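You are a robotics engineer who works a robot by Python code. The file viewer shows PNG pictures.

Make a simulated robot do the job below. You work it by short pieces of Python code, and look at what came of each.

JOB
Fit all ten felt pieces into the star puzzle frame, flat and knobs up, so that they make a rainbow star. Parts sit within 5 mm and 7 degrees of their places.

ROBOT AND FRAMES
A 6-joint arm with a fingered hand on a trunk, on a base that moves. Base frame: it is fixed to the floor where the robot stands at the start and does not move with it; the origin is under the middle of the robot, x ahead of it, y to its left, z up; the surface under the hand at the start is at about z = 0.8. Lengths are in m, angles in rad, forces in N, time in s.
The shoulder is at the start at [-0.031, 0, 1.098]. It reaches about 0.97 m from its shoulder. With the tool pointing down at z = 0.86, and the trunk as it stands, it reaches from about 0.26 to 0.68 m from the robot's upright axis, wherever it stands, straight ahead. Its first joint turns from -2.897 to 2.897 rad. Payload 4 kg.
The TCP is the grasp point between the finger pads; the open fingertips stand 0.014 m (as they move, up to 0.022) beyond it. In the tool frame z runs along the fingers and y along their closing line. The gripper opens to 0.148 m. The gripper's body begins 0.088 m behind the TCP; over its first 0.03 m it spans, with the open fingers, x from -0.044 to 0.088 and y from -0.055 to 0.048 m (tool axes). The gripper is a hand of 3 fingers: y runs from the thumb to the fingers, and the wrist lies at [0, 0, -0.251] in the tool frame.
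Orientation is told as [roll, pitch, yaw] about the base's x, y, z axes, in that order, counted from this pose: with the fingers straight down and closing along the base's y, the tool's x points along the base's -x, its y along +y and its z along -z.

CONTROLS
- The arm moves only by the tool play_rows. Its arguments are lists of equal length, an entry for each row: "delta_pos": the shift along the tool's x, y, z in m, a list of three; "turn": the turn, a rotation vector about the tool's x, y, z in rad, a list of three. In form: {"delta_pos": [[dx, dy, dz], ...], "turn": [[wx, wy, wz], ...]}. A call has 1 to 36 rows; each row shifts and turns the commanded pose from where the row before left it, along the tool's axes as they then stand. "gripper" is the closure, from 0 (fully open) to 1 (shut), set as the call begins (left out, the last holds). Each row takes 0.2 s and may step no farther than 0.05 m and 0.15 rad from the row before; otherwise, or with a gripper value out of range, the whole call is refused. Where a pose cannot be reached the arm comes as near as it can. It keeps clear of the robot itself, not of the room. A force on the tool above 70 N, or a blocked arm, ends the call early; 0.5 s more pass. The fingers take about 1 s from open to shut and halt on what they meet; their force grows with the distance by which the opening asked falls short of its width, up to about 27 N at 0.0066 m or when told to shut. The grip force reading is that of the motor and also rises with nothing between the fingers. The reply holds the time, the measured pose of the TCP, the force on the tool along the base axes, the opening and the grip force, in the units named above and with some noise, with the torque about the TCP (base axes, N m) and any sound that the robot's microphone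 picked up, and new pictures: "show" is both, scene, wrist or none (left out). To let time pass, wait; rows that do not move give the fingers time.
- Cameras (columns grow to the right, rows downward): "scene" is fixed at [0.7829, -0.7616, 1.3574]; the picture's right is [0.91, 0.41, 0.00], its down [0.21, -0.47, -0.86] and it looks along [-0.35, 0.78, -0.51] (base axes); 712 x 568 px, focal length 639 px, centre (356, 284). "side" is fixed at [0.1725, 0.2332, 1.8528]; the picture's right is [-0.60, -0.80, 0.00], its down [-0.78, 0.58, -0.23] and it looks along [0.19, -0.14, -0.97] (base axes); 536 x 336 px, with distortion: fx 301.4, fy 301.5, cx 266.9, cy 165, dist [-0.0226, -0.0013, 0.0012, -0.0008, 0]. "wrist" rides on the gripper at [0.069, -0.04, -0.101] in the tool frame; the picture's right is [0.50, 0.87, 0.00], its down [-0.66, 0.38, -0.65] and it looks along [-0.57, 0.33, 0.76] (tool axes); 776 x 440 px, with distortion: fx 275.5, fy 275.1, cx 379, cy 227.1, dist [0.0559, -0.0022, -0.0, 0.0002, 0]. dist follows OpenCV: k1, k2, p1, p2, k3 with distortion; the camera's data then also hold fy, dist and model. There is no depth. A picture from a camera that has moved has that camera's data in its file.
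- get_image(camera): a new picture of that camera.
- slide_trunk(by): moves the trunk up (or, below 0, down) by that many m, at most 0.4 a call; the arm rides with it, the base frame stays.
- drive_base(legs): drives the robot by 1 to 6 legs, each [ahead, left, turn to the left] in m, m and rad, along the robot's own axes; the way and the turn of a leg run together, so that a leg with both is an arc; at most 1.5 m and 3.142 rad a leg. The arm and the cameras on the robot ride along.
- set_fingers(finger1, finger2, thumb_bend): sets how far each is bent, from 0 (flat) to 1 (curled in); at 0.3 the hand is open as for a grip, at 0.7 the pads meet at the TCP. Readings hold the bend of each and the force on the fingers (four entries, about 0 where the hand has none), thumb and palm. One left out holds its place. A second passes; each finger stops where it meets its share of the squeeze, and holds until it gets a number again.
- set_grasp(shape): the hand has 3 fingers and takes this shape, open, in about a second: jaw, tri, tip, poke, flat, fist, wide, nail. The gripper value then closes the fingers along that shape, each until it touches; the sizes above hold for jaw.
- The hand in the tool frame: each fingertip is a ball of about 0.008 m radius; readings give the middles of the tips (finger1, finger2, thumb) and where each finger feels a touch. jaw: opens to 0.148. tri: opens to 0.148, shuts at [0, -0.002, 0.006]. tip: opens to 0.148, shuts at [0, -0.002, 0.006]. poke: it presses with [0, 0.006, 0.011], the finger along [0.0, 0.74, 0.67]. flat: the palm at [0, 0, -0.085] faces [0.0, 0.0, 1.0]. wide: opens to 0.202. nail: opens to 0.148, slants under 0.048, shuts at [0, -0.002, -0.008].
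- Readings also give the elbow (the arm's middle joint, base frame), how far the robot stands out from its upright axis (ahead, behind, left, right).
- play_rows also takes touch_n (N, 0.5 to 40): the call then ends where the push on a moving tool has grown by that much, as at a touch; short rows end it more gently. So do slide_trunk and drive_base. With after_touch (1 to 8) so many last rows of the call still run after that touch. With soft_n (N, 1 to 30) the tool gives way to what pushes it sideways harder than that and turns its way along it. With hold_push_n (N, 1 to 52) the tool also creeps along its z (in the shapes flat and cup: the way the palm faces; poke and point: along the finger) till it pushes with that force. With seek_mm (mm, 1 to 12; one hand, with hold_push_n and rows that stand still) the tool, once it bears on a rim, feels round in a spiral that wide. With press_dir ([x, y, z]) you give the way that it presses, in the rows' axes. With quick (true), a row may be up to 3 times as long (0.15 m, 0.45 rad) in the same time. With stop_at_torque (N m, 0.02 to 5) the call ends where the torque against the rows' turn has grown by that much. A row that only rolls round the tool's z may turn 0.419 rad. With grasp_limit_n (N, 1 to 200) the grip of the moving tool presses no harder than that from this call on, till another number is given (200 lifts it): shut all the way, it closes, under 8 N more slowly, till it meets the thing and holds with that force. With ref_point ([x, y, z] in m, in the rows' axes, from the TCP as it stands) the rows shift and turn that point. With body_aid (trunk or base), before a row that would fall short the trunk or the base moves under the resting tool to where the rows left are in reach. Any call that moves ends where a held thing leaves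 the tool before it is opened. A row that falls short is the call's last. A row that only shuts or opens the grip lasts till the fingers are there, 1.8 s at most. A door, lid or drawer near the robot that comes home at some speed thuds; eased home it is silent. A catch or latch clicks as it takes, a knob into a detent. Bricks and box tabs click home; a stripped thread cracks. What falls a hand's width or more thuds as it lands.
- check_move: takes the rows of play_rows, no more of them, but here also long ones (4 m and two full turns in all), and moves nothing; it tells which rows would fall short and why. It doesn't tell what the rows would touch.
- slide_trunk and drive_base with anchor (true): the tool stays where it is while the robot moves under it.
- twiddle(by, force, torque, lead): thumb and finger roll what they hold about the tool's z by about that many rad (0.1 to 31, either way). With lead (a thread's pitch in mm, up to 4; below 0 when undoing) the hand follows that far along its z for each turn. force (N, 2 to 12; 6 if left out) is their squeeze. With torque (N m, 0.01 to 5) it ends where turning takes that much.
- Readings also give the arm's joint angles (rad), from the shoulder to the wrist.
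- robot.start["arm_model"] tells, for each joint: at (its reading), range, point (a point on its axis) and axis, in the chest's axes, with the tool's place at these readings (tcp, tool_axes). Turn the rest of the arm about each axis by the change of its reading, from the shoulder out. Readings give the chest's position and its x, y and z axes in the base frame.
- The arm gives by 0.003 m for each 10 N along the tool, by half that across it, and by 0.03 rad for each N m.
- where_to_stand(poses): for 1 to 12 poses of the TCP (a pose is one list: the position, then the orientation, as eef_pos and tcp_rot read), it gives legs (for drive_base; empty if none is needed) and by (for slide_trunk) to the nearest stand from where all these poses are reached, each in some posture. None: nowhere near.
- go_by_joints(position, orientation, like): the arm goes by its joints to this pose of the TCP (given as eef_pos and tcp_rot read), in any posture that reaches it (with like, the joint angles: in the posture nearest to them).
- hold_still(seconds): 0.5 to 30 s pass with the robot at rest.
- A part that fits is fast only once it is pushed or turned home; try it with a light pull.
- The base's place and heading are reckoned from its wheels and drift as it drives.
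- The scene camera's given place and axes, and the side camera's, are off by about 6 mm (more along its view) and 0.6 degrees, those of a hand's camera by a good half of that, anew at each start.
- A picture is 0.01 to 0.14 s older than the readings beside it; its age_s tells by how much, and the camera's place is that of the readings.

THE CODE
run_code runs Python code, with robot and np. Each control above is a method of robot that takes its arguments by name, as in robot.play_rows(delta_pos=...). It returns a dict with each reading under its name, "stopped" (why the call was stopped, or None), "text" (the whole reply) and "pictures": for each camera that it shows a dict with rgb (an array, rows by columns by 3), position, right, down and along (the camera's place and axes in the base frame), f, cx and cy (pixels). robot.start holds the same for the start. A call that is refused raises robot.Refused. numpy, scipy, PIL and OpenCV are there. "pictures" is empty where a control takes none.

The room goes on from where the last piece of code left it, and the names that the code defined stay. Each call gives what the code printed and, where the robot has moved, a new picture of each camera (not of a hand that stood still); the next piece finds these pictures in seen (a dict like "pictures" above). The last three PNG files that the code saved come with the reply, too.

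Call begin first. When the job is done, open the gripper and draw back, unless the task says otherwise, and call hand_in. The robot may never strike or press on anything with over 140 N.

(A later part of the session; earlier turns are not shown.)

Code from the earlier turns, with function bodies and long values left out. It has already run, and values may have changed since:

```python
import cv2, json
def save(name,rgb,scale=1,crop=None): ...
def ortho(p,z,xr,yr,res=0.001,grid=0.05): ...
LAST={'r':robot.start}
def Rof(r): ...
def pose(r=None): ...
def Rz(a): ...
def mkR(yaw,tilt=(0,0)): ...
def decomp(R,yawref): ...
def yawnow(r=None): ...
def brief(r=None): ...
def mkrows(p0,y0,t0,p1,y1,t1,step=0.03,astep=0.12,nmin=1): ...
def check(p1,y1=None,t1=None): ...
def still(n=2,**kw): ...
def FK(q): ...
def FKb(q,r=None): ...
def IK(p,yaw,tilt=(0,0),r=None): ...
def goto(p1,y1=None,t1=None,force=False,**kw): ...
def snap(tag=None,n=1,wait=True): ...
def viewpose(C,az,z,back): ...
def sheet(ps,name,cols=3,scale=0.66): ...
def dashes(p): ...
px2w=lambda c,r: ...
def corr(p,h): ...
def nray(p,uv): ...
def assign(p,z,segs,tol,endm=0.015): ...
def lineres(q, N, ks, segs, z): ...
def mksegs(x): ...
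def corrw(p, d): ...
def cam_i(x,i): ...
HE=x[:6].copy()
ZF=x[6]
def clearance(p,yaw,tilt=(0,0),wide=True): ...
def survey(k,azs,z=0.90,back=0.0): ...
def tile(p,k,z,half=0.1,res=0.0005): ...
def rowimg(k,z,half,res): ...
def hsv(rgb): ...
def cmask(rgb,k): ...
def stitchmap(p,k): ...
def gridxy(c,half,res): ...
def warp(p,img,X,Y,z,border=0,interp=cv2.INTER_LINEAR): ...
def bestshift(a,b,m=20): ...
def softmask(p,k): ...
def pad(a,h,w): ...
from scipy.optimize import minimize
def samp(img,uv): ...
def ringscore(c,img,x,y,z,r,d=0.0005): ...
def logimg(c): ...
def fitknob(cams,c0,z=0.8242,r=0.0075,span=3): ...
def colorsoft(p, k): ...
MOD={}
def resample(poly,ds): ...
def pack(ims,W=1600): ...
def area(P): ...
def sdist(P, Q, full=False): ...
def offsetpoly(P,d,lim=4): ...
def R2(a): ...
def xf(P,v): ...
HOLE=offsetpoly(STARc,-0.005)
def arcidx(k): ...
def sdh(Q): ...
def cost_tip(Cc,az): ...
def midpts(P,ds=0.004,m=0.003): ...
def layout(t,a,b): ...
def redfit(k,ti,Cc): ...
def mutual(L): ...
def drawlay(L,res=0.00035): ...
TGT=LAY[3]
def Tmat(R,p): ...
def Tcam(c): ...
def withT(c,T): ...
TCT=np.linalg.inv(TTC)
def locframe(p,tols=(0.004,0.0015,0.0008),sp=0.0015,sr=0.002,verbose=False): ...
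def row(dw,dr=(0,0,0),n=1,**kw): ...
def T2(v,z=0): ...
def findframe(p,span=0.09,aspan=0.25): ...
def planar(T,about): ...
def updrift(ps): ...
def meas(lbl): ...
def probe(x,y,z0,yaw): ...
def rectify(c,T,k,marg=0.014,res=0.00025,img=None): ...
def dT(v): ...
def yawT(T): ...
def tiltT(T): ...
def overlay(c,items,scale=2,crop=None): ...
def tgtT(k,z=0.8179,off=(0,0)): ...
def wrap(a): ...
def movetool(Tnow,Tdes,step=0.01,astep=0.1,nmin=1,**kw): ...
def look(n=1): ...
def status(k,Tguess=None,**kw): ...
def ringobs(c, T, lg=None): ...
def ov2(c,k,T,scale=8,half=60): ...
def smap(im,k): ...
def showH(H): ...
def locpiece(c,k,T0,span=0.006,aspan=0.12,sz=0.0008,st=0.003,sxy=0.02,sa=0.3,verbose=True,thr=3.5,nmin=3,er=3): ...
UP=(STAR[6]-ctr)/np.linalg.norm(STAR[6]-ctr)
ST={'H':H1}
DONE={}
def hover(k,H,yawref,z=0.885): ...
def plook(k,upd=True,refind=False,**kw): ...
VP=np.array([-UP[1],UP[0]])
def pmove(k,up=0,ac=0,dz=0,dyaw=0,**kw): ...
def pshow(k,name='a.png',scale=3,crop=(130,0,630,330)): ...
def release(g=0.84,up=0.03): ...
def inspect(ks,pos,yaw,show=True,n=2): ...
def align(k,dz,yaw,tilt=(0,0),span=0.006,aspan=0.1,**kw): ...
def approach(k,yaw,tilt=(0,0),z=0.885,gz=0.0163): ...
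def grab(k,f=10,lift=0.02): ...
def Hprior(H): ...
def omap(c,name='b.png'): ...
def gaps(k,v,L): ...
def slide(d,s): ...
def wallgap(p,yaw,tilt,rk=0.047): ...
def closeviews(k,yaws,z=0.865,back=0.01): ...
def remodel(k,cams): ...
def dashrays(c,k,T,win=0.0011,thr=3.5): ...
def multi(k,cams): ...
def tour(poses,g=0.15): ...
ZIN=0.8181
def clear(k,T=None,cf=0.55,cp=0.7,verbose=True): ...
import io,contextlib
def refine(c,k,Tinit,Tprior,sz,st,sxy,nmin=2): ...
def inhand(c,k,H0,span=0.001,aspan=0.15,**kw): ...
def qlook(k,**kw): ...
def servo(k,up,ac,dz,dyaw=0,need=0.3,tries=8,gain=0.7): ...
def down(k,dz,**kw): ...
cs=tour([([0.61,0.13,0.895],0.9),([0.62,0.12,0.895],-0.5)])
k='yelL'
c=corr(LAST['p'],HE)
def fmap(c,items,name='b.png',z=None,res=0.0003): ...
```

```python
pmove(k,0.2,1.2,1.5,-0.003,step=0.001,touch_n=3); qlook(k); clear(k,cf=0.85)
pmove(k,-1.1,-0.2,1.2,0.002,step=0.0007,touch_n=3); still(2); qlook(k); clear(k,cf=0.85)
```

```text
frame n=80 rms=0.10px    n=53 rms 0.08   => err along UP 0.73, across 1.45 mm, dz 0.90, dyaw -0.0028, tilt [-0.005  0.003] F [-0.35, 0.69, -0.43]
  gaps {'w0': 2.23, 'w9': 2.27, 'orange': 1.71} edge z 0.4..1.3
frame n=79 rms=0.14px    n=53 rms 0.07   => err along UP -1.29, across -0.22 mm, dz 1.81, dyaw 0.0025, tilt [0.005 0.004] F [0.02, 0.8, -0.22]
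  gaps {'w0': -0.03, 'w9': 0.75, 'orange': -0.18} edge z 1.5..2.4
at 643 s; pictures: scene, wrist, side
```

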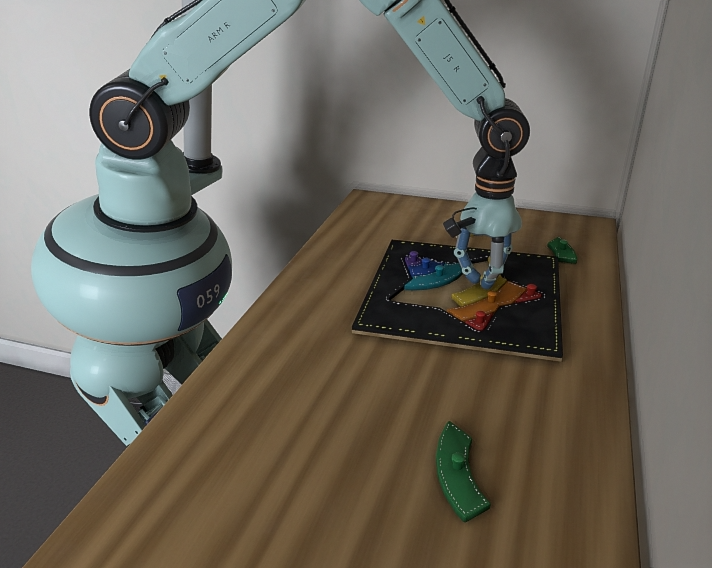

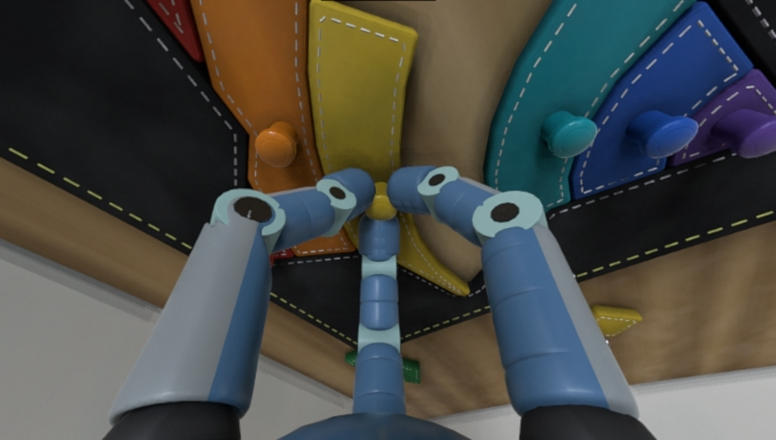

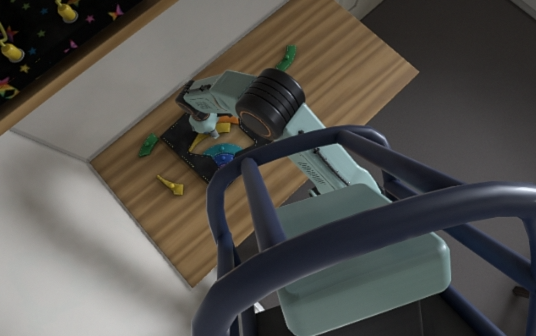

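```python
down(k,1.6); release(0.84)
cs=tour([([0.58,0.17,0.895],0.9),([0.58,0.16,0.895],-0.5)])
for n_ in ('yelL','orange','teal'): multi(n_,cs)
omap(cs[-1],'a.png')
def tipcon(k,T,cf):
    # the thin point of a yellow piece sits in a rounded corner of the star
    P=MOD[k]['st']; i=np.linalg.norm(P,axis=1).argmax(); tip=P[i]*(1+0.008/np.linalg.norm(P[i]))
    d=((T@np.r_[tip,-0.008,1])[:2]-xf(tip[None],TGT[k])[0])*1e3
    A=np.radians({'yelS':[165,200,240,275],'yelL':[21,60,100,130]}[k]); return cf-max(np.cos(A)*d[0]+np.sin(A)*d[1])
def clear(k,T=None,cf=0.85,cp=0.8,verbose=True):
    T=ST['T'] if T is None else T
    Q=midpts(MOD[k]['st'],0.002,0.002); Qw=(np.c_[Q,0*Q[:,0]-0.008]@T[:3,:3].T+T[:3,3])[:,:2]; Qn=xf(Q,TGT[k]); out={}
    d0,ei=sdist(HOLE,Qn,True); g=(-sdist(HOLE,Qw)+d0)*1e3+cf
    for e in np.unique(ei):
        m=(ei==e)&(-d0<0.0058)
        if m.sum()>1: out['w%d'%e]=g[m].min()
    for j,Tj in DONE.items():
        if j==k: continue
        dn=sdist(xf(MOD[j]['st'],TGT[j]),Qn); m=dn<0.0093
        if m.sum()>1: out[j]=((sdist(xf(MOD[j]['st'],np.r_[Tj[:2,3],yawT(Tj)]),Qw[m])-dn[m])*1e3+cp).min()
    if k.startswith('yel'): out['tip']=tipcon(k,T,cf)
    zz=(np.c_[MOD[k]['outl'],0*MOD[k]['outl'][:,0]]@T[:3,:3].T+T[:3,3])[:,2]-ZIN
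    if verbose: print('  gaps',{a:round(float(b),2) for a,b in out.items()},'edge z %.1f..%.1f'%(zz.min()*1e3,zz.max()*1e3))
    return out
def offT(k,v): return T2(TGT[k]+np.r_[(UP*v[0]+VP*v[1])*1e-3,v[2]],ZIN)
def roomiest(k,lim=3.0):
    F=lambda v:np.log(np.exp(-4*np.array(list(clear(k,offT(k,[v[0],v[1],v[2]*0.01]),verbose=False).values()))).sum())/4+0.02*np.sum(np.maximum(abs(v)-lim,0)**2)*50
    o=minimize(F,np.zeros(3),method='Nelder-Mead',options=dict(initial_simplex=np.vstack([np.zeros(3),np.eye(3)*0.7]),xatol=0.03,fatol=0.003)); v=o.x*[1,1,0.01]
    print('roomiest',np.round(v,3)); clear(k,offT(k,v)); return v
k='yelS'; ST['n']=0; VS=roomiest(k)
goto([0.52,0.30,0.895],-2.0,(0,0),gripper=0.8,astep=0.14)
approach(k,-2.86); grab(k); c=corr(LAST['p'],HE); save('b.png',overlay(c,[(k,Tcam(c)@TCT@ST['H'],(255,255,255))],2))
```

```text
frame n=81 rms=0.27px    n=52 rms 0.07   => err along UP -1.36, across -0.37 mm, dz 0.85, dyaw 0.0082, tilt [0.008 0.012] F [-1.8, -0.27, 0.54]
  gaps {'w0': -0.3, 'w9': 0.24, 'orange': -0.48} edge z 0.4..1.9
open 0.0242 [0.1, 0.0, 0.0, 0.1, 0.0, 0.0]
frame n=102 rms=0.10px d=[ 0.7 -0.6  0.7  0.4  0.3  0.1]
frame n=108 rms=0.12px d=[ 1.2 -1.5  0.7 -1.2 -2.1  0.4]
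yelL    views 2 n=132 up -1.17 ac -0.35 dz -0.15(0.06) dyaw  0.011 tilt [0.001 0.   ](0.002) edge z -0.2..-0.0
orange  views 2 n=105 up -0.78 ac -0.44 dz -0.26(0.07) dyaw  0.004 tilt [-0.003  0.002](0.002) edge z -0.5..-0.0
teal    views 2 n= 87 up  0.58 ac -0.26 dz -0.10(0.07) dyaw  0.001 tilt [0.    0.003](0.003) edge z -0.2..0.0
roomiest [-0.122 -0.486  0.   ]
  gaps {'w5': 1.16, 'w6': 1.34, 'orange': 1.65, 'yelL': 1.04, 'tip': 1.11} edge z 0.0..0.0
t 655.2 pos [0.5197, 0.3016, 0.8962] yaw -1.998 tilt [-0.003 -0.002] F [-0.4, -0.1, 0.3] w 0.0293 gf 0.1 q [-0.616, 0.552, 0.0, 1.682, -0.133, 0.784, 1.133] 
  n 32 piece [513.8 393.6 809.6] 0.002 tool-piece [ 2.  -0.  73.2] tool tilt [-0.001  0.   ]
  n 34 piece [513.2 393.4 810.8] 0.001 tool-piece [-0.9 -0.1 40.3] tool tilt [ 0.001 -0.002]
  n 30 piece [514.7 393.  809.1] 0.003 tool-piece [ 0.4  0.8 23.8] tool tilt [-0.    -0.002]
  in tool [ 0.76  0.37 17.21] axis [-0.004 -0.005 -1.   ] yaw 2.862
closed 0.0104 5.8 [5.3, 5.6, 0.1, 0.0, 5.3, 0.1]
firm 0.0103 9.4 [8.8, 8.6, 0.0, 0.0, 8.7, 0.1] [-0.2, 0.15, 0.4]
  n=17 rms 0.12 sdtilt [0.028 0.015]  in tool [ 0.27  0.22 16.18] axis [-0.057 -0.02  -0.998] yaw 2.755
lifted 0.0103 10.0 [8.6, 8.7, 0.0, 0.0, 8.6, 0.0]
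  n=16 rms 0.09 sdtilt [0.029 0.016]  in tool [ 0.45 -0.01 15.77] axis [-0.062 -0.025 -0.998] yaw 2.754
at 668 s; pictures: scene, wrist, side, a.png, b.png
```

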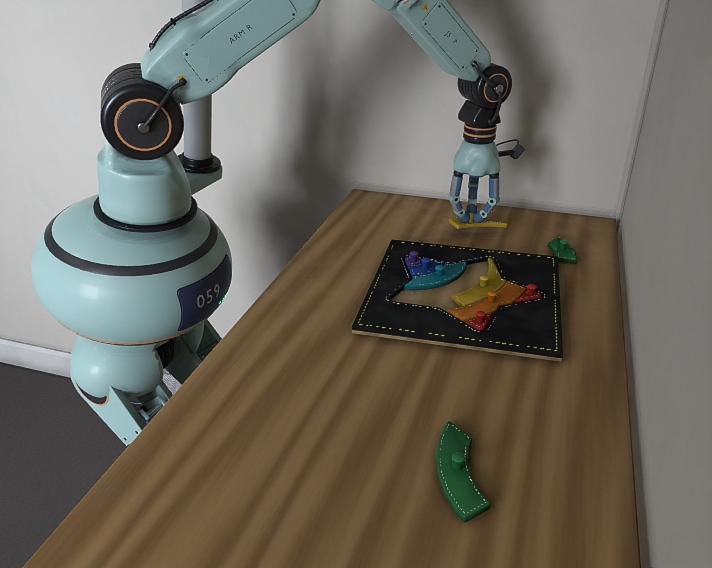

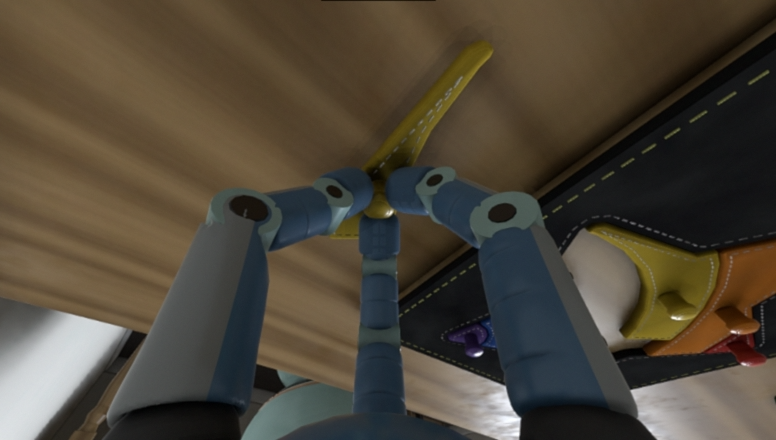

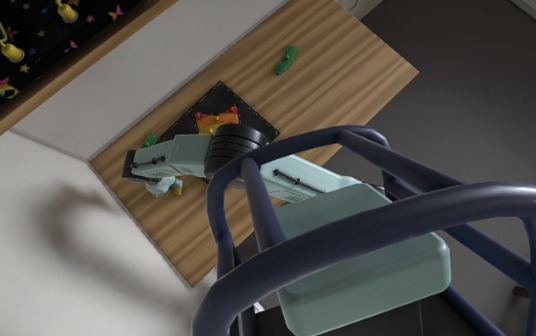

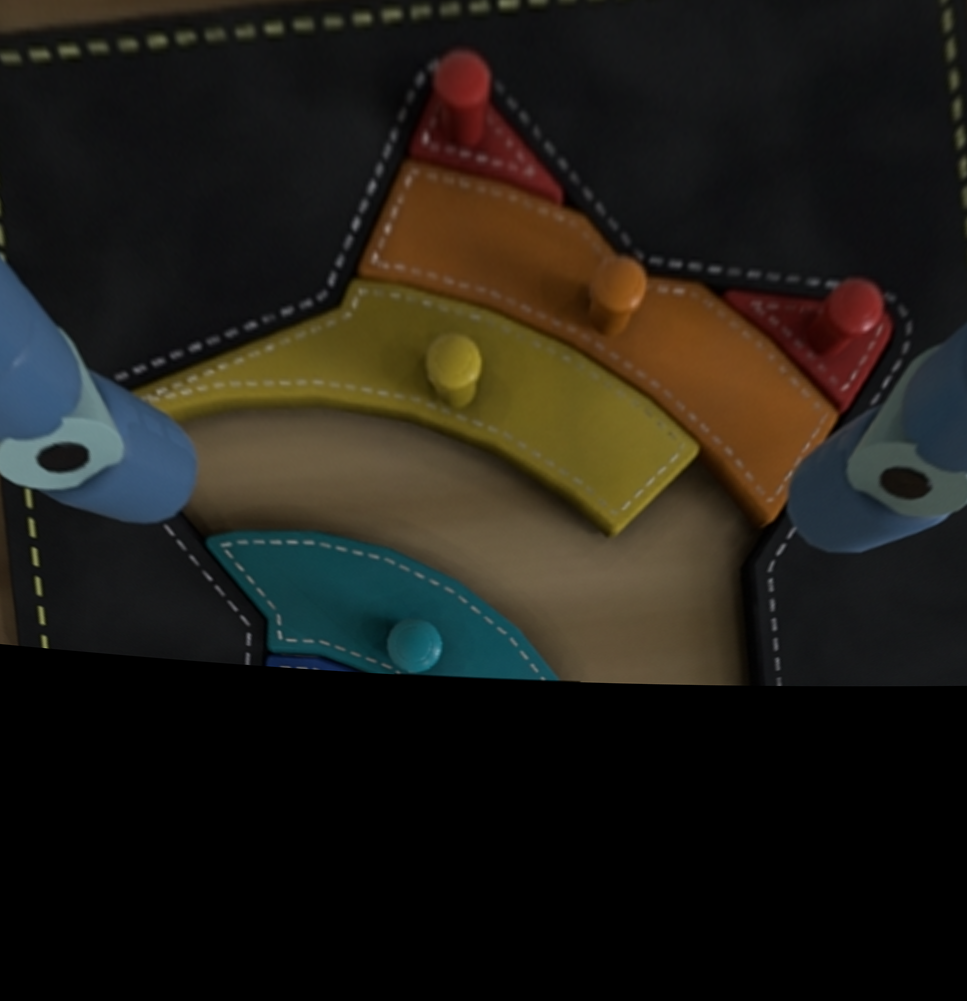

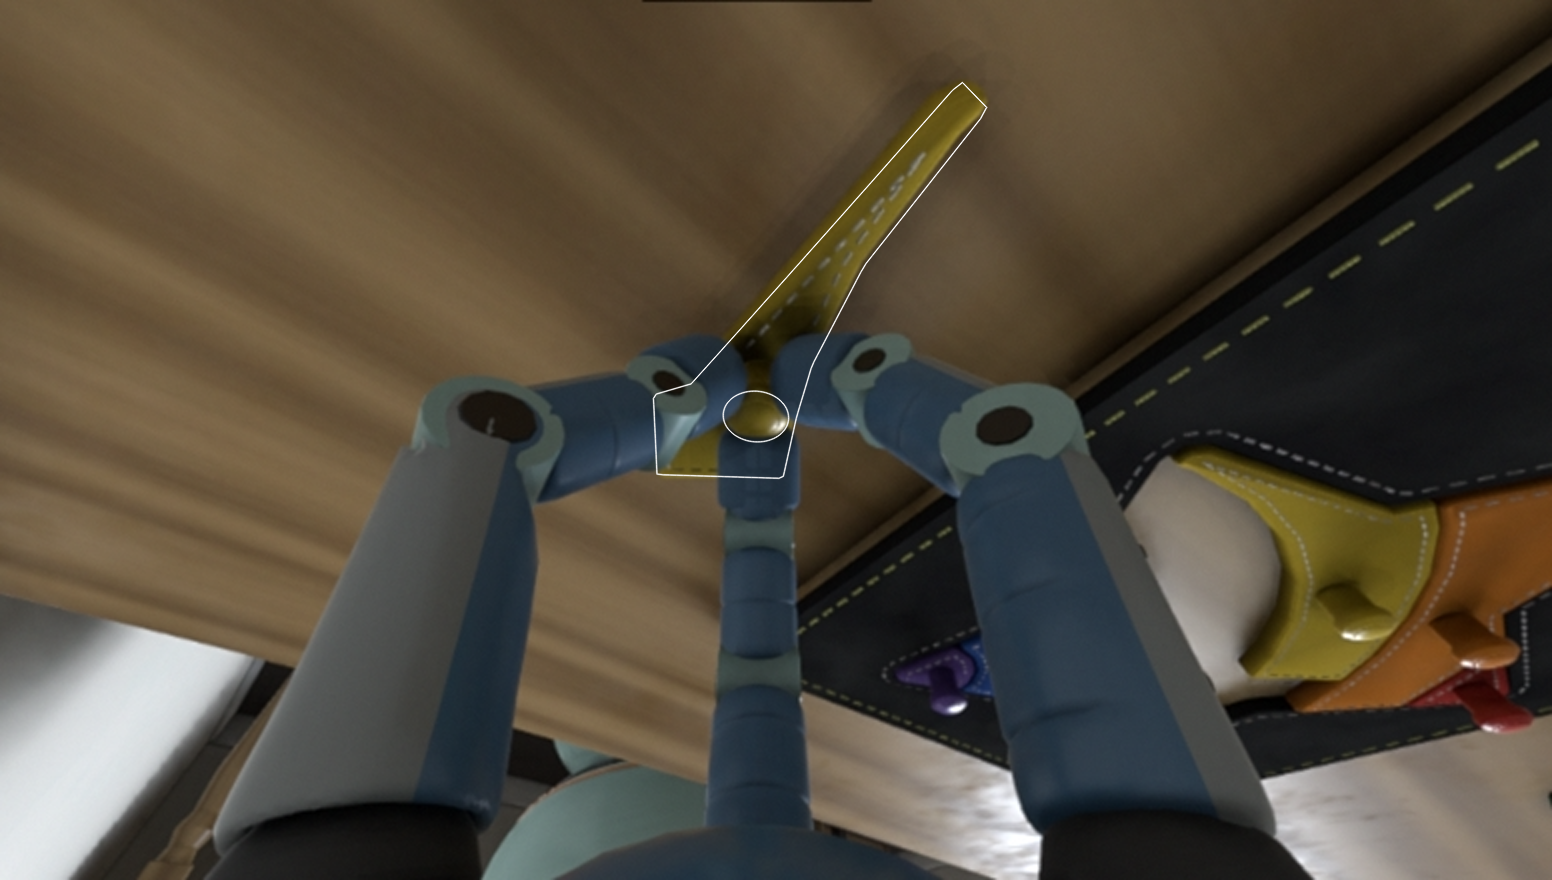

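```python
hover(k,Hprior(ST['H']),0.4)
plook(k,refind=True,span=0.001,aspan=0.06); clear(k)
save('a.png',ov2(ST['c'],k,ST['T'],5,150))
```

```text
t 674.9 pos [0.5368, 0.0921, 0.887] yaw 0.305 tilt [0.001 0.003] F [0.4, 0.4, -1.7] w 0.0102 gf 9.8 q [-0.204, 0.417, 0.0, 1.939, -0.051, 0.637, -1.634] 
findframe [ 0.001  0.    -0.   ] 147 184
frame n=136 rms=0.12px d=[ 0.3  0.7  0.3 -1.4 -0.4 -1.2] sd [0.09 0.08 0.08]
  n=19 rms 0.04 sdtilt [0.017 0.011]  in tool [-0.14 -0.03 16.13] axis [-0.017  0.021 -1.   ] yaw 2.738
  => err along UP -0.47, across -2.61 mm, dz 52.42, dyaw -0.0123, tilt [-0.026  0.014] F [-0.69, -0.29, -0.25]
  gaps {'w5': 2.37, 'w6': 2.97, 'orange': 1.55, 'yelL': -0.87, 'tip': 1.6} edge z 51.4..53.8
at 675 s; pictures: scene, wrist, side, a.png
```

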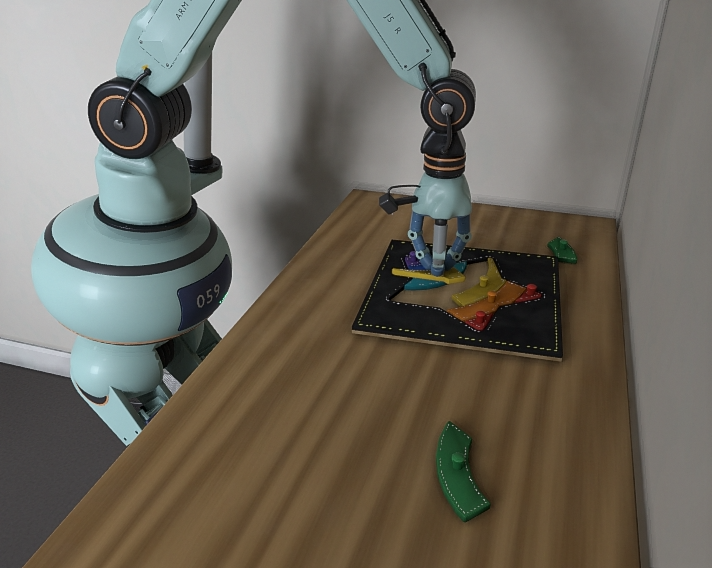

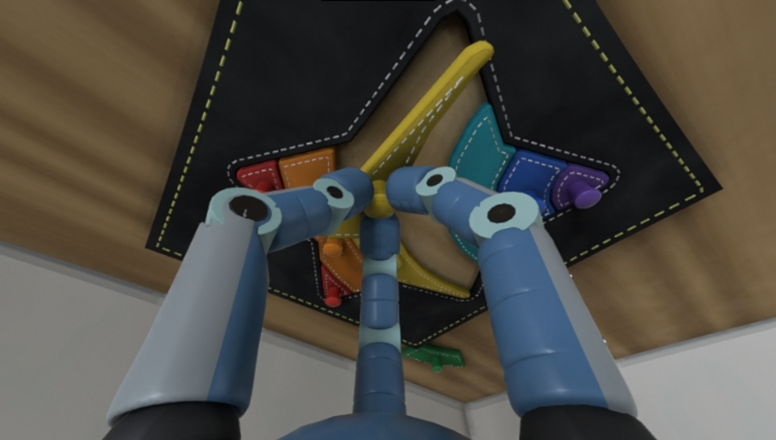

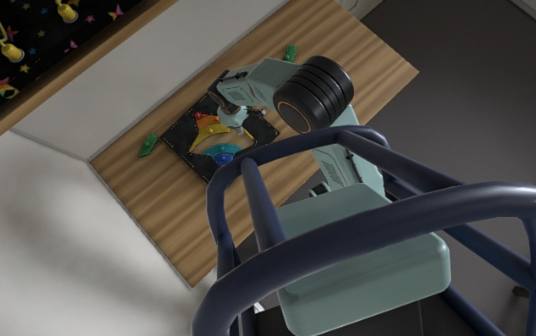

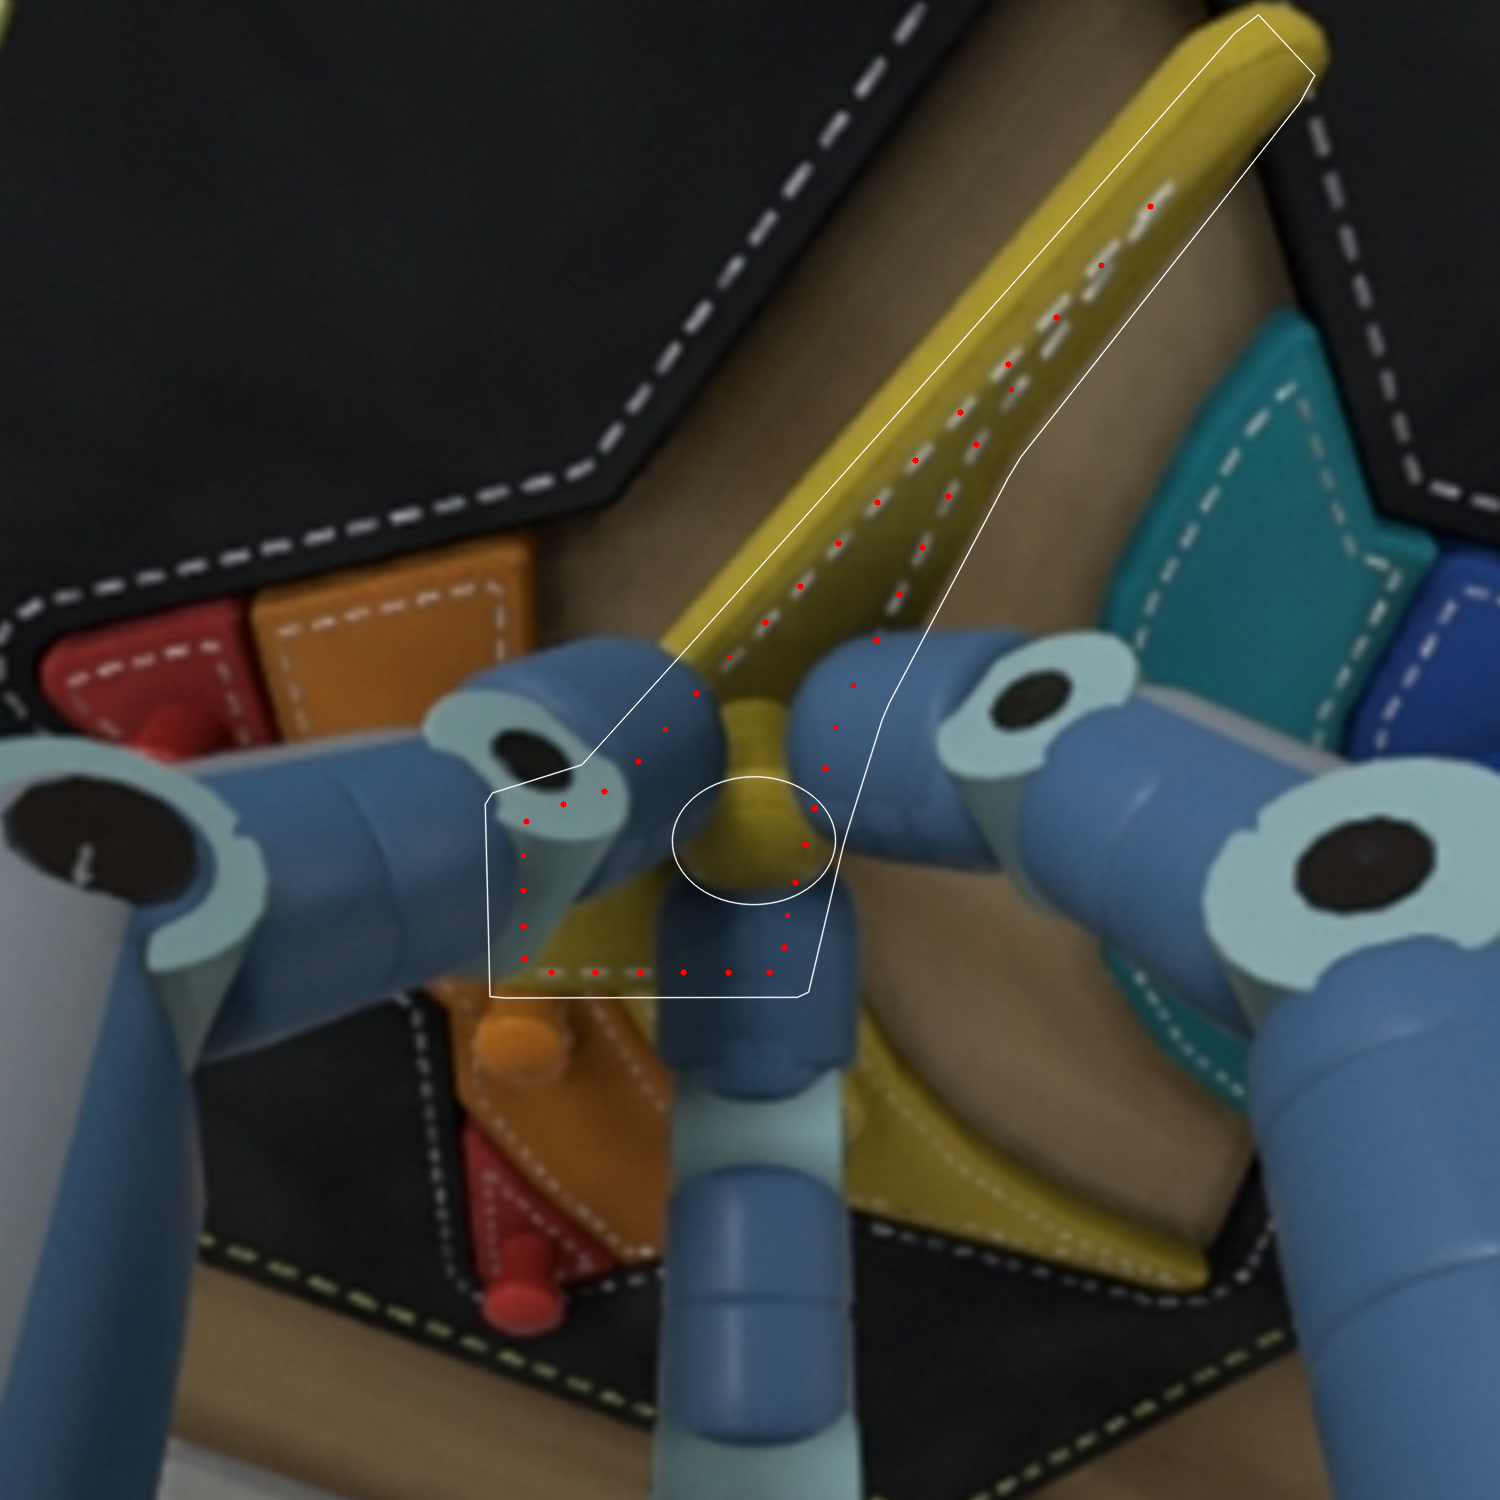

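```python
def inhand(c,k,H0,span=0.001,aspan=0.15,**kw):
    Tt=Tcam(c)@TCT; Hp=Hprior(H0); Hp[2,3]=0.0155
    def run(Ti): return refine(c,k,Ti,Tt@Hp,0.001,ST.get('st',0.04),0.0012)
    T,info=run(Tt@H0)
    if span>0 or T is None or info['rms']>0.13 or info['n']<0.8*ST.get('n',0):
        with contextlib.redirect_stdout(io.StringIO()): T1,_=locpiece(c,k,Tt@H0,0.0025,max(aspan,0.05),sz=0.002,st=0.05,verbose=False,nmin=2)
        if T1 is not None:
            T1,i1=run(T1)
            if T1 is not None and (T is None or i1['n']-30*i1['rms']>info['n']-30*info['rms']): T,info=T1,i1
    if T is None: print('  not seen'); return None
    ST['n']=info['n']; H=np.linalg.inv(Tt)@T; print('  n=%d rms %.2f sdtilt %s'%(info['n'],info['rms'],np.round(info['sd'][3:5],3)),end=''); showH(H); return H
ST['st']=0.02
plook(k); pmove(k,VS[0],VS[1],28,VS[2]); qlook(k); clear(k)
ok=servo(k,VS[0],VS[1],12.5,VS[2],need=0.6,tries=7); print(ok)
if ok:
  for d in (3,2.5,2.5):
    r=down(k,d)
    if r['stopped'] or np.linalg.norm(tiltT(ST['T']))>0.025 or min(clear(k,verbose=False).values())<0: break
pshow(k,scale=3)
```

```text
frame n=138 rms=0.12px d=[ 0.3  0.7  0.3 -1.4 -0.4 -1.1] sd [0.09 0.08 0.08]
  n=19 rms 0.05 sdtilt [0.015 0.01 ]  in tool [-0.26  0.08 16.41] axis [-0.015  0.011 -1.   ] yaw 2.737
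  => err along UP -0.53, across -2.80 mm, dz 52.15, dyaw -0.0134, tilt [-0.016  0.014] F [0.73, 0.1, -0.53]
frame n=139 rms=0.15px   n=18 rms 0.06   => err along UP -0.02, across 0.04 mm, dz 28.38, dyaw -0.0078, tilt [-0.006  0.004] F [0.1, 0.04, 0.26]
  gaps {'w5': 0.68, 'w6': 0.58, 'orange': 1.33, 'yelL': 1.64, 'tip': 0.6} edge z 28.1..28.7
frame n=140 rms=0.23px   n=18 rms 0.06   => err along UP -0.95, across 0.47 mm, dz 12.80, dyaw -0.0007, tilt [-0.003 -0.005] F [0.32, 0.41, -0.06]
  gaps {'w5': -0.12, 'w6': 0.38, 'orange': 0.49, 'yelL': 1.75, 'tip': -0.07} edge z 12.5..13.0
frame n=134 rms=0.19px   n=19 rms 0.06   => err along UP 0.85, across -1.07 mm, dz 11.68, dyaw 0.0008, tilt [0.014 0.001] F [-0.03, -0.19, -0.18]
  gaps {'w5': 2.28, 'w6': 2.01, 'orange': 2.87, 'yelL': 0.63, 'tip': 0.32} edge z 11.4..12.0
frame n=140 rms=0.24px   n=19 rms 0.05   => err along UP -0.67, across -0.91 mm, dz 11.68, dyaw -0.0000, tilt [-0.001  0.004] F [0.07, -0.79, 0.0]
  gaps {'w5': 1.18, 'w6': 1.74, 'orange': 1.27, 'yelL': 0.52, 'tip': 1.18} edge z 11.5..12.0
frame n=142 rms=0.33px   n=19 rms 0.05   => err along UP -0.13, across -0.19 mm, dz 12.71, dyaw 0.0009, tilt [-0.    -0.003] F [0.83, -0.68, -0.03]
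  gaps {'w5': 0.88, 'w6': 1.07, 'orange': 1.56, 'yelL': 1.3, 'tip': 0.87} edge z 12.5..12.8
True
frame n=138 rms=0.24px   n=19 rms 0.06   => err along UP 0.24, across -0.72 mm, dz 10.90, dyaw -0.0006, tilt [ 0.003 -0.005] F [-0.02, -0.3, 0.09]
  gaps {'w5': 1.58, 'w6': 1.59, 'orange': 2.04, 'yelL': 0.85, 'tip': 0.84} edge z 10.5..11.1
frame n=135 rms=0.34px   n=19 rms 0.05   => err along UP 0.10, across -0.31 mm, dz 7.94, dyaw 0.0033, tilt [-0.002  0.002] F [0.28, 0.33, -0.23]
  gaps {'w5': 0.96, 'w6': 1.2, 'orange': 1.9, 'yelL': 1.28, 'tip': 0.93} edge z 7.8..8.1
frame n=133 rms=0.40px   n=19 rms 0.06   => err along UP 0.05, across -0.40 mm, dz 5.78, dyaw 0.0028, tilt [-0.003  0.002] F [0.11, -0.15, -0.56]
  gaps {'w5': 1.02, 'w6': 1.28, 'orange': 1.85, 'yelL': 1.18, 'tip': 0.99} edge z 5.7..5.9
at 685 s; pictures: scene, wrist, side, a.png
```

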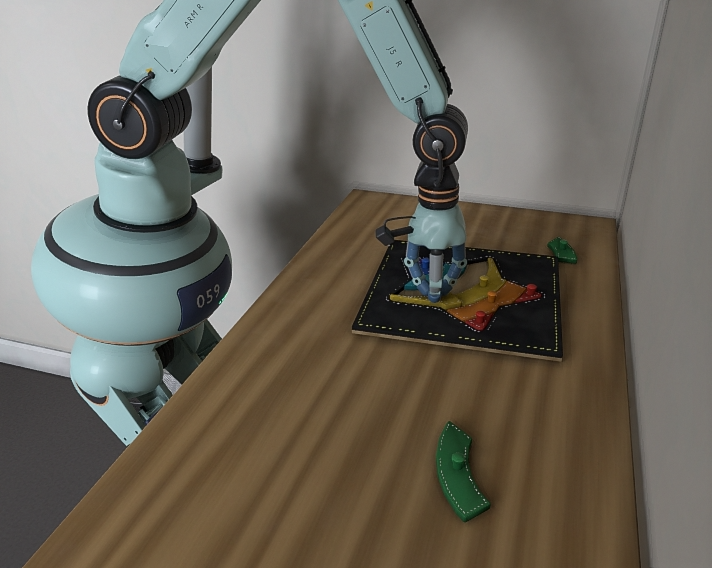

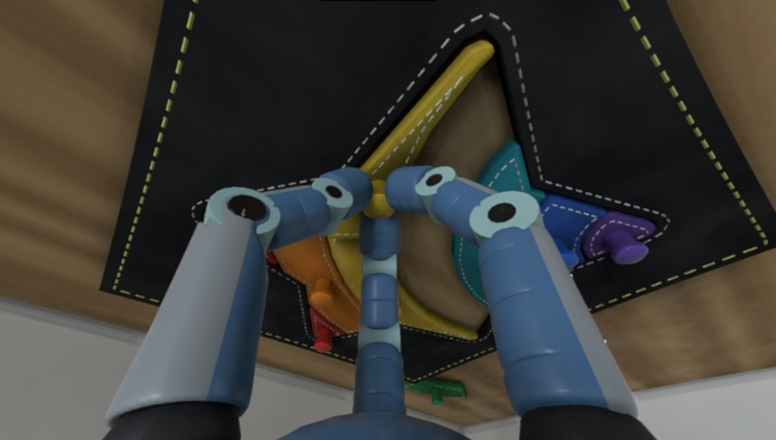

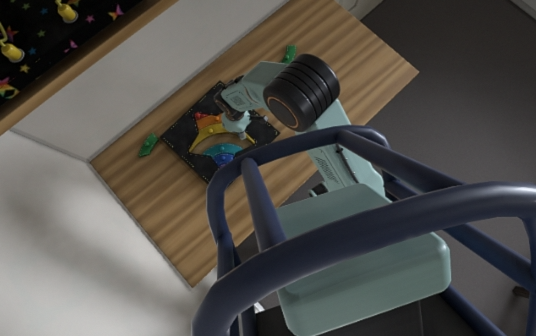

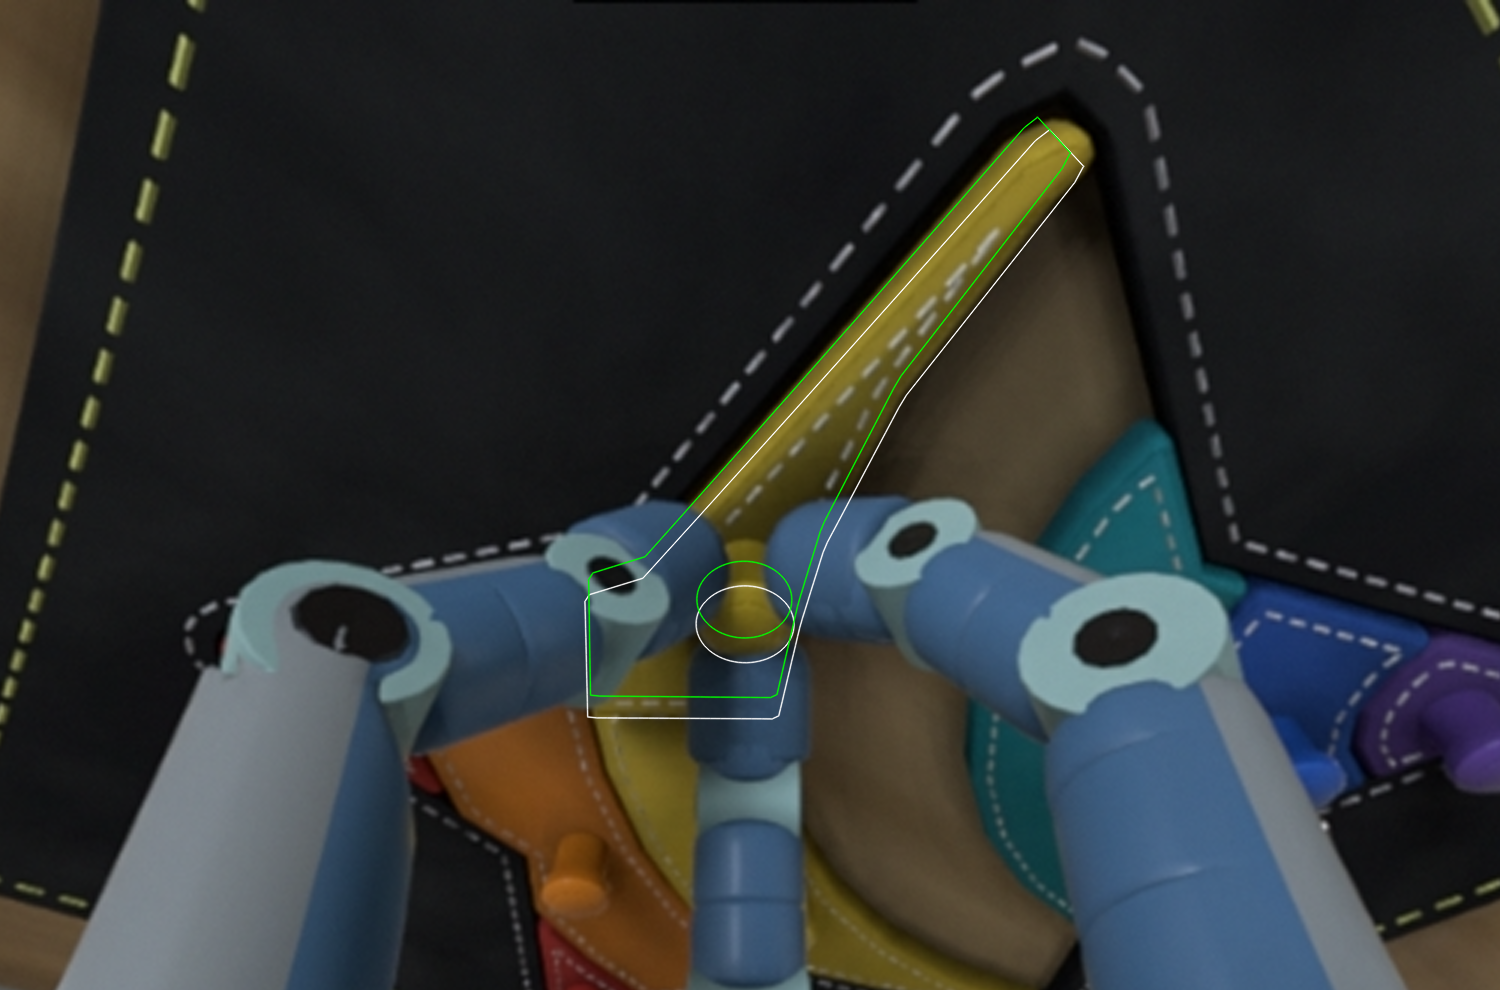

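```python
down(k,2.2); down(k,2.0)
assert np.linalg.norm(tiltT(ST['T']))<0.03
pmove(k,-1.2,0.1,1.0,0.0,step=0.0007,touch_n=3); still(2); qlook(k); clear(k)
down(k,max(0.3,(ST['T'][2,3]-ZIN)*1e3-0.2))
release(0.84)
cs=tour([([0.55,0.12,0.895],0.9),([0.53,0.13,0.895],-0.5),([0.56,0.14,0.895],-2.2)])
for n_ in ('yelS','yelL','orange','teal'): multi(n_,cs)
omap(cs[1],'a.png')
VG=roomiest('greenL',3); VGS=roomiest('greenS',3)
```

```text
frame n=136 rms=0.35px   n=19 rms 0.05   => err along UP 0.05, across -0.38 mm, dz 3.67, dyaw 0.0033, tilt [-0.002  0.002] F [0.1, 0.11, -0.71]
  gaps {'w5': 0.99, 'w6': 1.27, 'orange': 1.87, 'yelL': 1.2, 'tip': 0.95} edge z 3.6..3.8
frame n=123 rms=0.29px   n=19 rms 0.07   => err along UP -0.56, across -1.14 mm, dz 2.01, dyaw 0.0020, tilt [-0.003  0.001] F [0.4, -0.24, 0.28]
  gaps {'w5': 1.31, 'w6': 2.01, 'orange': 1.49, 'yelL': 0.32, 'tip': 1.28} edge z 1.9..2.1
frame n=126 rms=0.29px   n=19 rms 0.04   => err along UP -0.72, across 0.22 mm, dz 0.28, dyaw -0.0121, tilt [0.005 0.004] F [0.29, 0.61, -0.07]
  gaps {'w5': 0.18, 'w6': 0.4, 'orange': 0.56, 'yelL': 1.57, 'tip': 1.07} edge z 0.1..0.5
frame n=125 rms=0.32px   n=19 rms 0.05   => err along UP -0.71, across 0.24 mm, dz 0.31, dyaw -0.0119, tilt [0.004 0.005] F [0.43, 0.61, 0.23]
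  gaps {'w5': 0.16, 'w6': 0.38, 'orange': 0.57, 'yelL': 1.6, 'tip': 1.06} edge z 0.1..0.6
open 0.0234 [0.0, 0.2, 0.0, 0.0, 0.0, 0.1]
frame n=136 rms=0.10px d=[ 0.5 -1.2  1.  -1.1  0.8 -0.2]
frame n=116 rms=0.12px d=[-0.  -0.2  0.1 -0.5  1.2  0.3]
frame n=108 rms=0.16px d=[ 1.4 -0.3  0.1 -0.9 -0.3  0.7]
yelS    views 2 n= 74 up -0.68 ac  0.27 dz -0.18(0.07) dyaw -0.015 tilt [-0.008  0.002](0.006) edge z -0.5..0.1
yelL    views 3 n=158 up -1.14 ac -0.37 dz -0.10(0.04) dyaw  0.011 tilt [-0.001 -0.004](0.002) edge z -0.2..0.0
orange  views 3 n=179 up -0.68 ac -0.37 dz -0.08(0.05) dyaw  0.004 tilt [-0.002 -0.001](0.002) edge z -0.2..0.0
teal    views 3 n=143 up  0.64 ac -0.29 dz -0.24(0.04) dyaw  0.000 tilt [0.    0.003](0.002) edge z -0.3..-0.1
roomiest [-0.355 -0.737 -0.002]
  gaps {'w4': 1.3, 'teal': 0.95, 'yelL': 1.52, 'yelS': 0.94} edge z 0.0..0.0
roomiest [-0.815  0.488  0.008]
  gaps {'w1': 1.51, 'teal': 0.96, 'yelL': 0.94} edge z 0.0..0.0
at 702 s; pictures: scene, wrist, side, a.png
```

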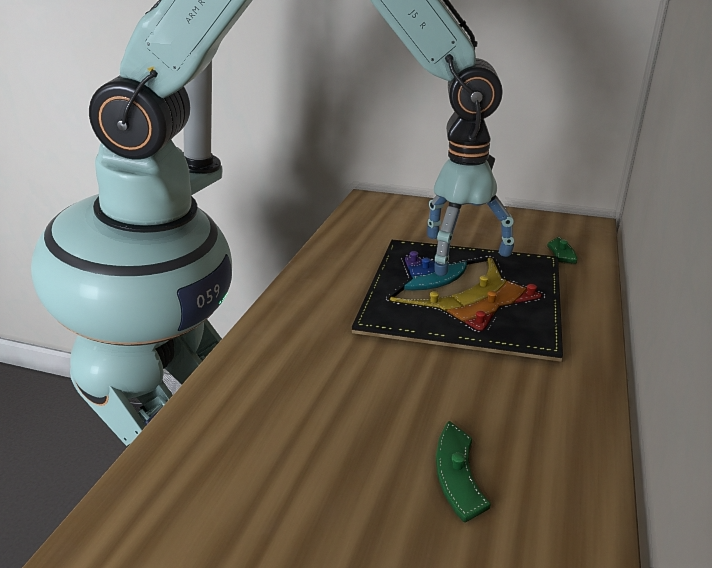

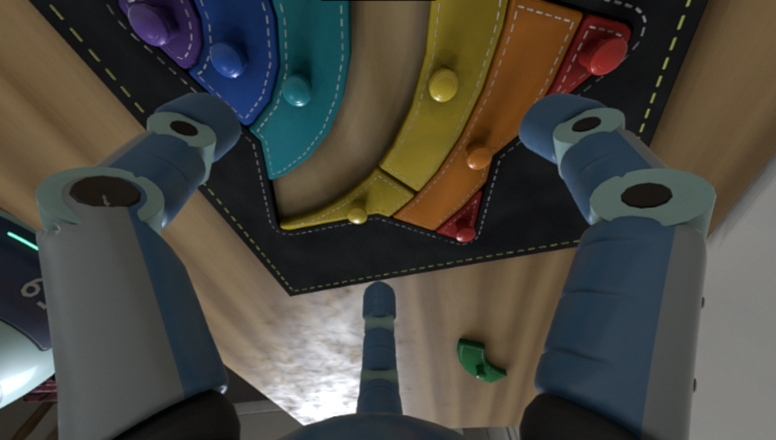

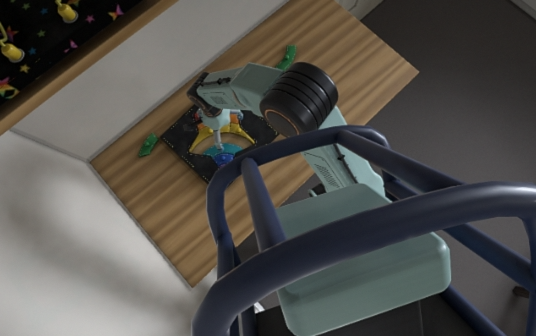

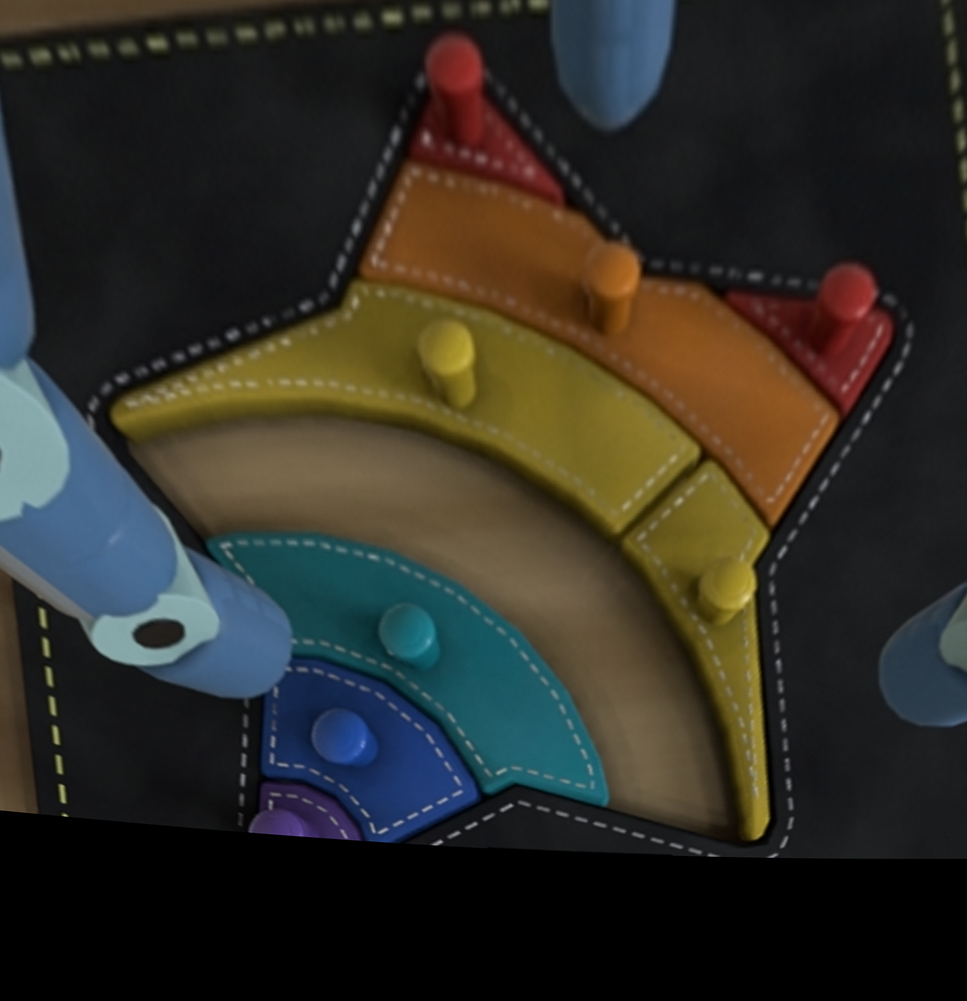

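```python
k='greenL'; ST['n']=0; ST['st']=0.04
goto([0.62,-0.1,0.895],-2.3,(0,0),gripper=0.8)
approach(k,-2.35); grab(k)
hover(k,ST['H'],-0.45)
plook(k,refind=True,span=0.001,aspan=0.06); pmove(k,VG[0],VG[1],28,VG[2]); qlook(k); clear(k)
ok=servo(k,VG[0],VG[1],12,VG[2],need=0.55,tries=8); print(ok)
pshow(k,scale=2,crop=None)
```

```text
t 704.5 pos [0.62, -0.1, 0.8953] yaw -2.300 tilt [-0.003 -0.002] F [0.2, -0.5, -0.3] w 0.0282 gf 0.0 q [0.185, 0.557, 0.0, 1.621, 0.035, 0.808, 0.52] 
  n 50 piece [ 671.8 -232.4  809.3] 0.001 tool-piece [ 0.5  0.6 75.6] tool tilt [ 0.001 -0.008]
  n 49 piece [ 671.7 -232.7  809.2] -0.002 tool-piece [-1.1 -0.4 39.4] tool tilt [-0.001  0.003]
  n 49 piece [ 670.6 -232.3  810. ] -0.004 tool-piece [ 0.5 -1.2 23.9] tool tilt [-0.001  0.004]
  in tool [ 0.11  0.78 15.89] axis [ 0.007  0.006 -1.   ] yaw 2.350
closed 0.0113 4.1 [4.3, 3.7, 0.0, 0.0, 3.8, 0.1]
firm 0.0108 6.6 [5.9, 5.2, 0.0, 0.0, 5.8, 0.1] [-0.18, 0.32, -0.41]
  n=37 rms 0.05 sdtilt [0.005 0.005]  in tool [ 0.05  0.72 15.1 ] axis [ 0.03   0.001 -1.   ] yaw 2.405
lifted 0.0108 6.8 [5.9, 5.2, 0.0, 0.1, 5.8, 0.0]
  n=35 rms 0.06 sdtilt [0.005 0.005]  in tool [ 0.02  0.74 15.08] axis [ 0.028 -0.008 -1.   ] yaw 2.407
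t 721.1 pos [0.5215, 0.1265, 0.8854] yaw -0.543 tilt [-0.002  0.002] F [0.1, -0.1, 0.9] w 0.0108 gf 7.1 q [-0.284, 0.41, 0.0, 1.96, -0.072, 0.627, -0.688] 
findframe [ 0.001  0.    -0.   ] 112 182
frame n=110 rms=0.11px d=[ 0.4  0.   1.   0.1  1.5 -1.2] sd [0.07 0.12 0.05]
  n=35 rms 0.07 sdtilt [0.005 0.005]  in tool [ 0.37  0.52 15.06] axis [-0.006 -0.01  -1.   ] yaw 2.408
  => err along UP 2.27, across 2.06 mm, dz 53.33, dyaw 0.0076, tilt [0.014 0.002] F [0.37, 0.03, -0.51]
frame n=120 rms=0.15px   n=36 rms 0.10   => err along UP -0.73, across -1.40 mm, dz 27.66, dyaw -0.0037, tilt [-0.016  0.003] F [-0.27, 0.09, -0.33]
  gaps {'w4': 1.74, 'teal': 0.73, 'yelL': 0.89, 'yelS': 1.15} edge z 26.7..28.6
frame n=118 rms=0.19px   n=37 rms 0.09   => err along UP -1.01, across -1.83 mm, dz 13.51, dyaw -0.0029, tilt [0.004 0.002] F [0.34, 0.72, 0.02]
  gaps {'w4': 2.14, 'teal': 0.52, 'yelL': 0.63, 'yelS': 1.38} edge z 13.4..13.7
frame n=116 rms=0.22px   n=36 rms 0.09   => err along UP 0.29, across -0.17 mm, dz 12.20, dyaw -0.0026, tilt [0.005 0.003] F [-0.58, -0.03, -0.38]
  gaps {'w4': 0.45, 'teal': 0.93, 'yelL': 2.24, 'yelS': 1.1} edge z 12.1..12.4
frame n=117 rms=0.20px   n=36 rms 0.10   => err along UP -0.63, across -0.89 mm, dz 12.17, dyaw -0.0032, tilt [-0.004 -0.001] F [0.1, -0.1, -0.37]
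  gaps {'w4': 1.55, 'teal': 0.97, 'yelL': 1.12, 'yelS': 0.9} edge z 12.0..12.3
True
at 726 s; pictures: scene, wrist, side, b.png, a.png
```

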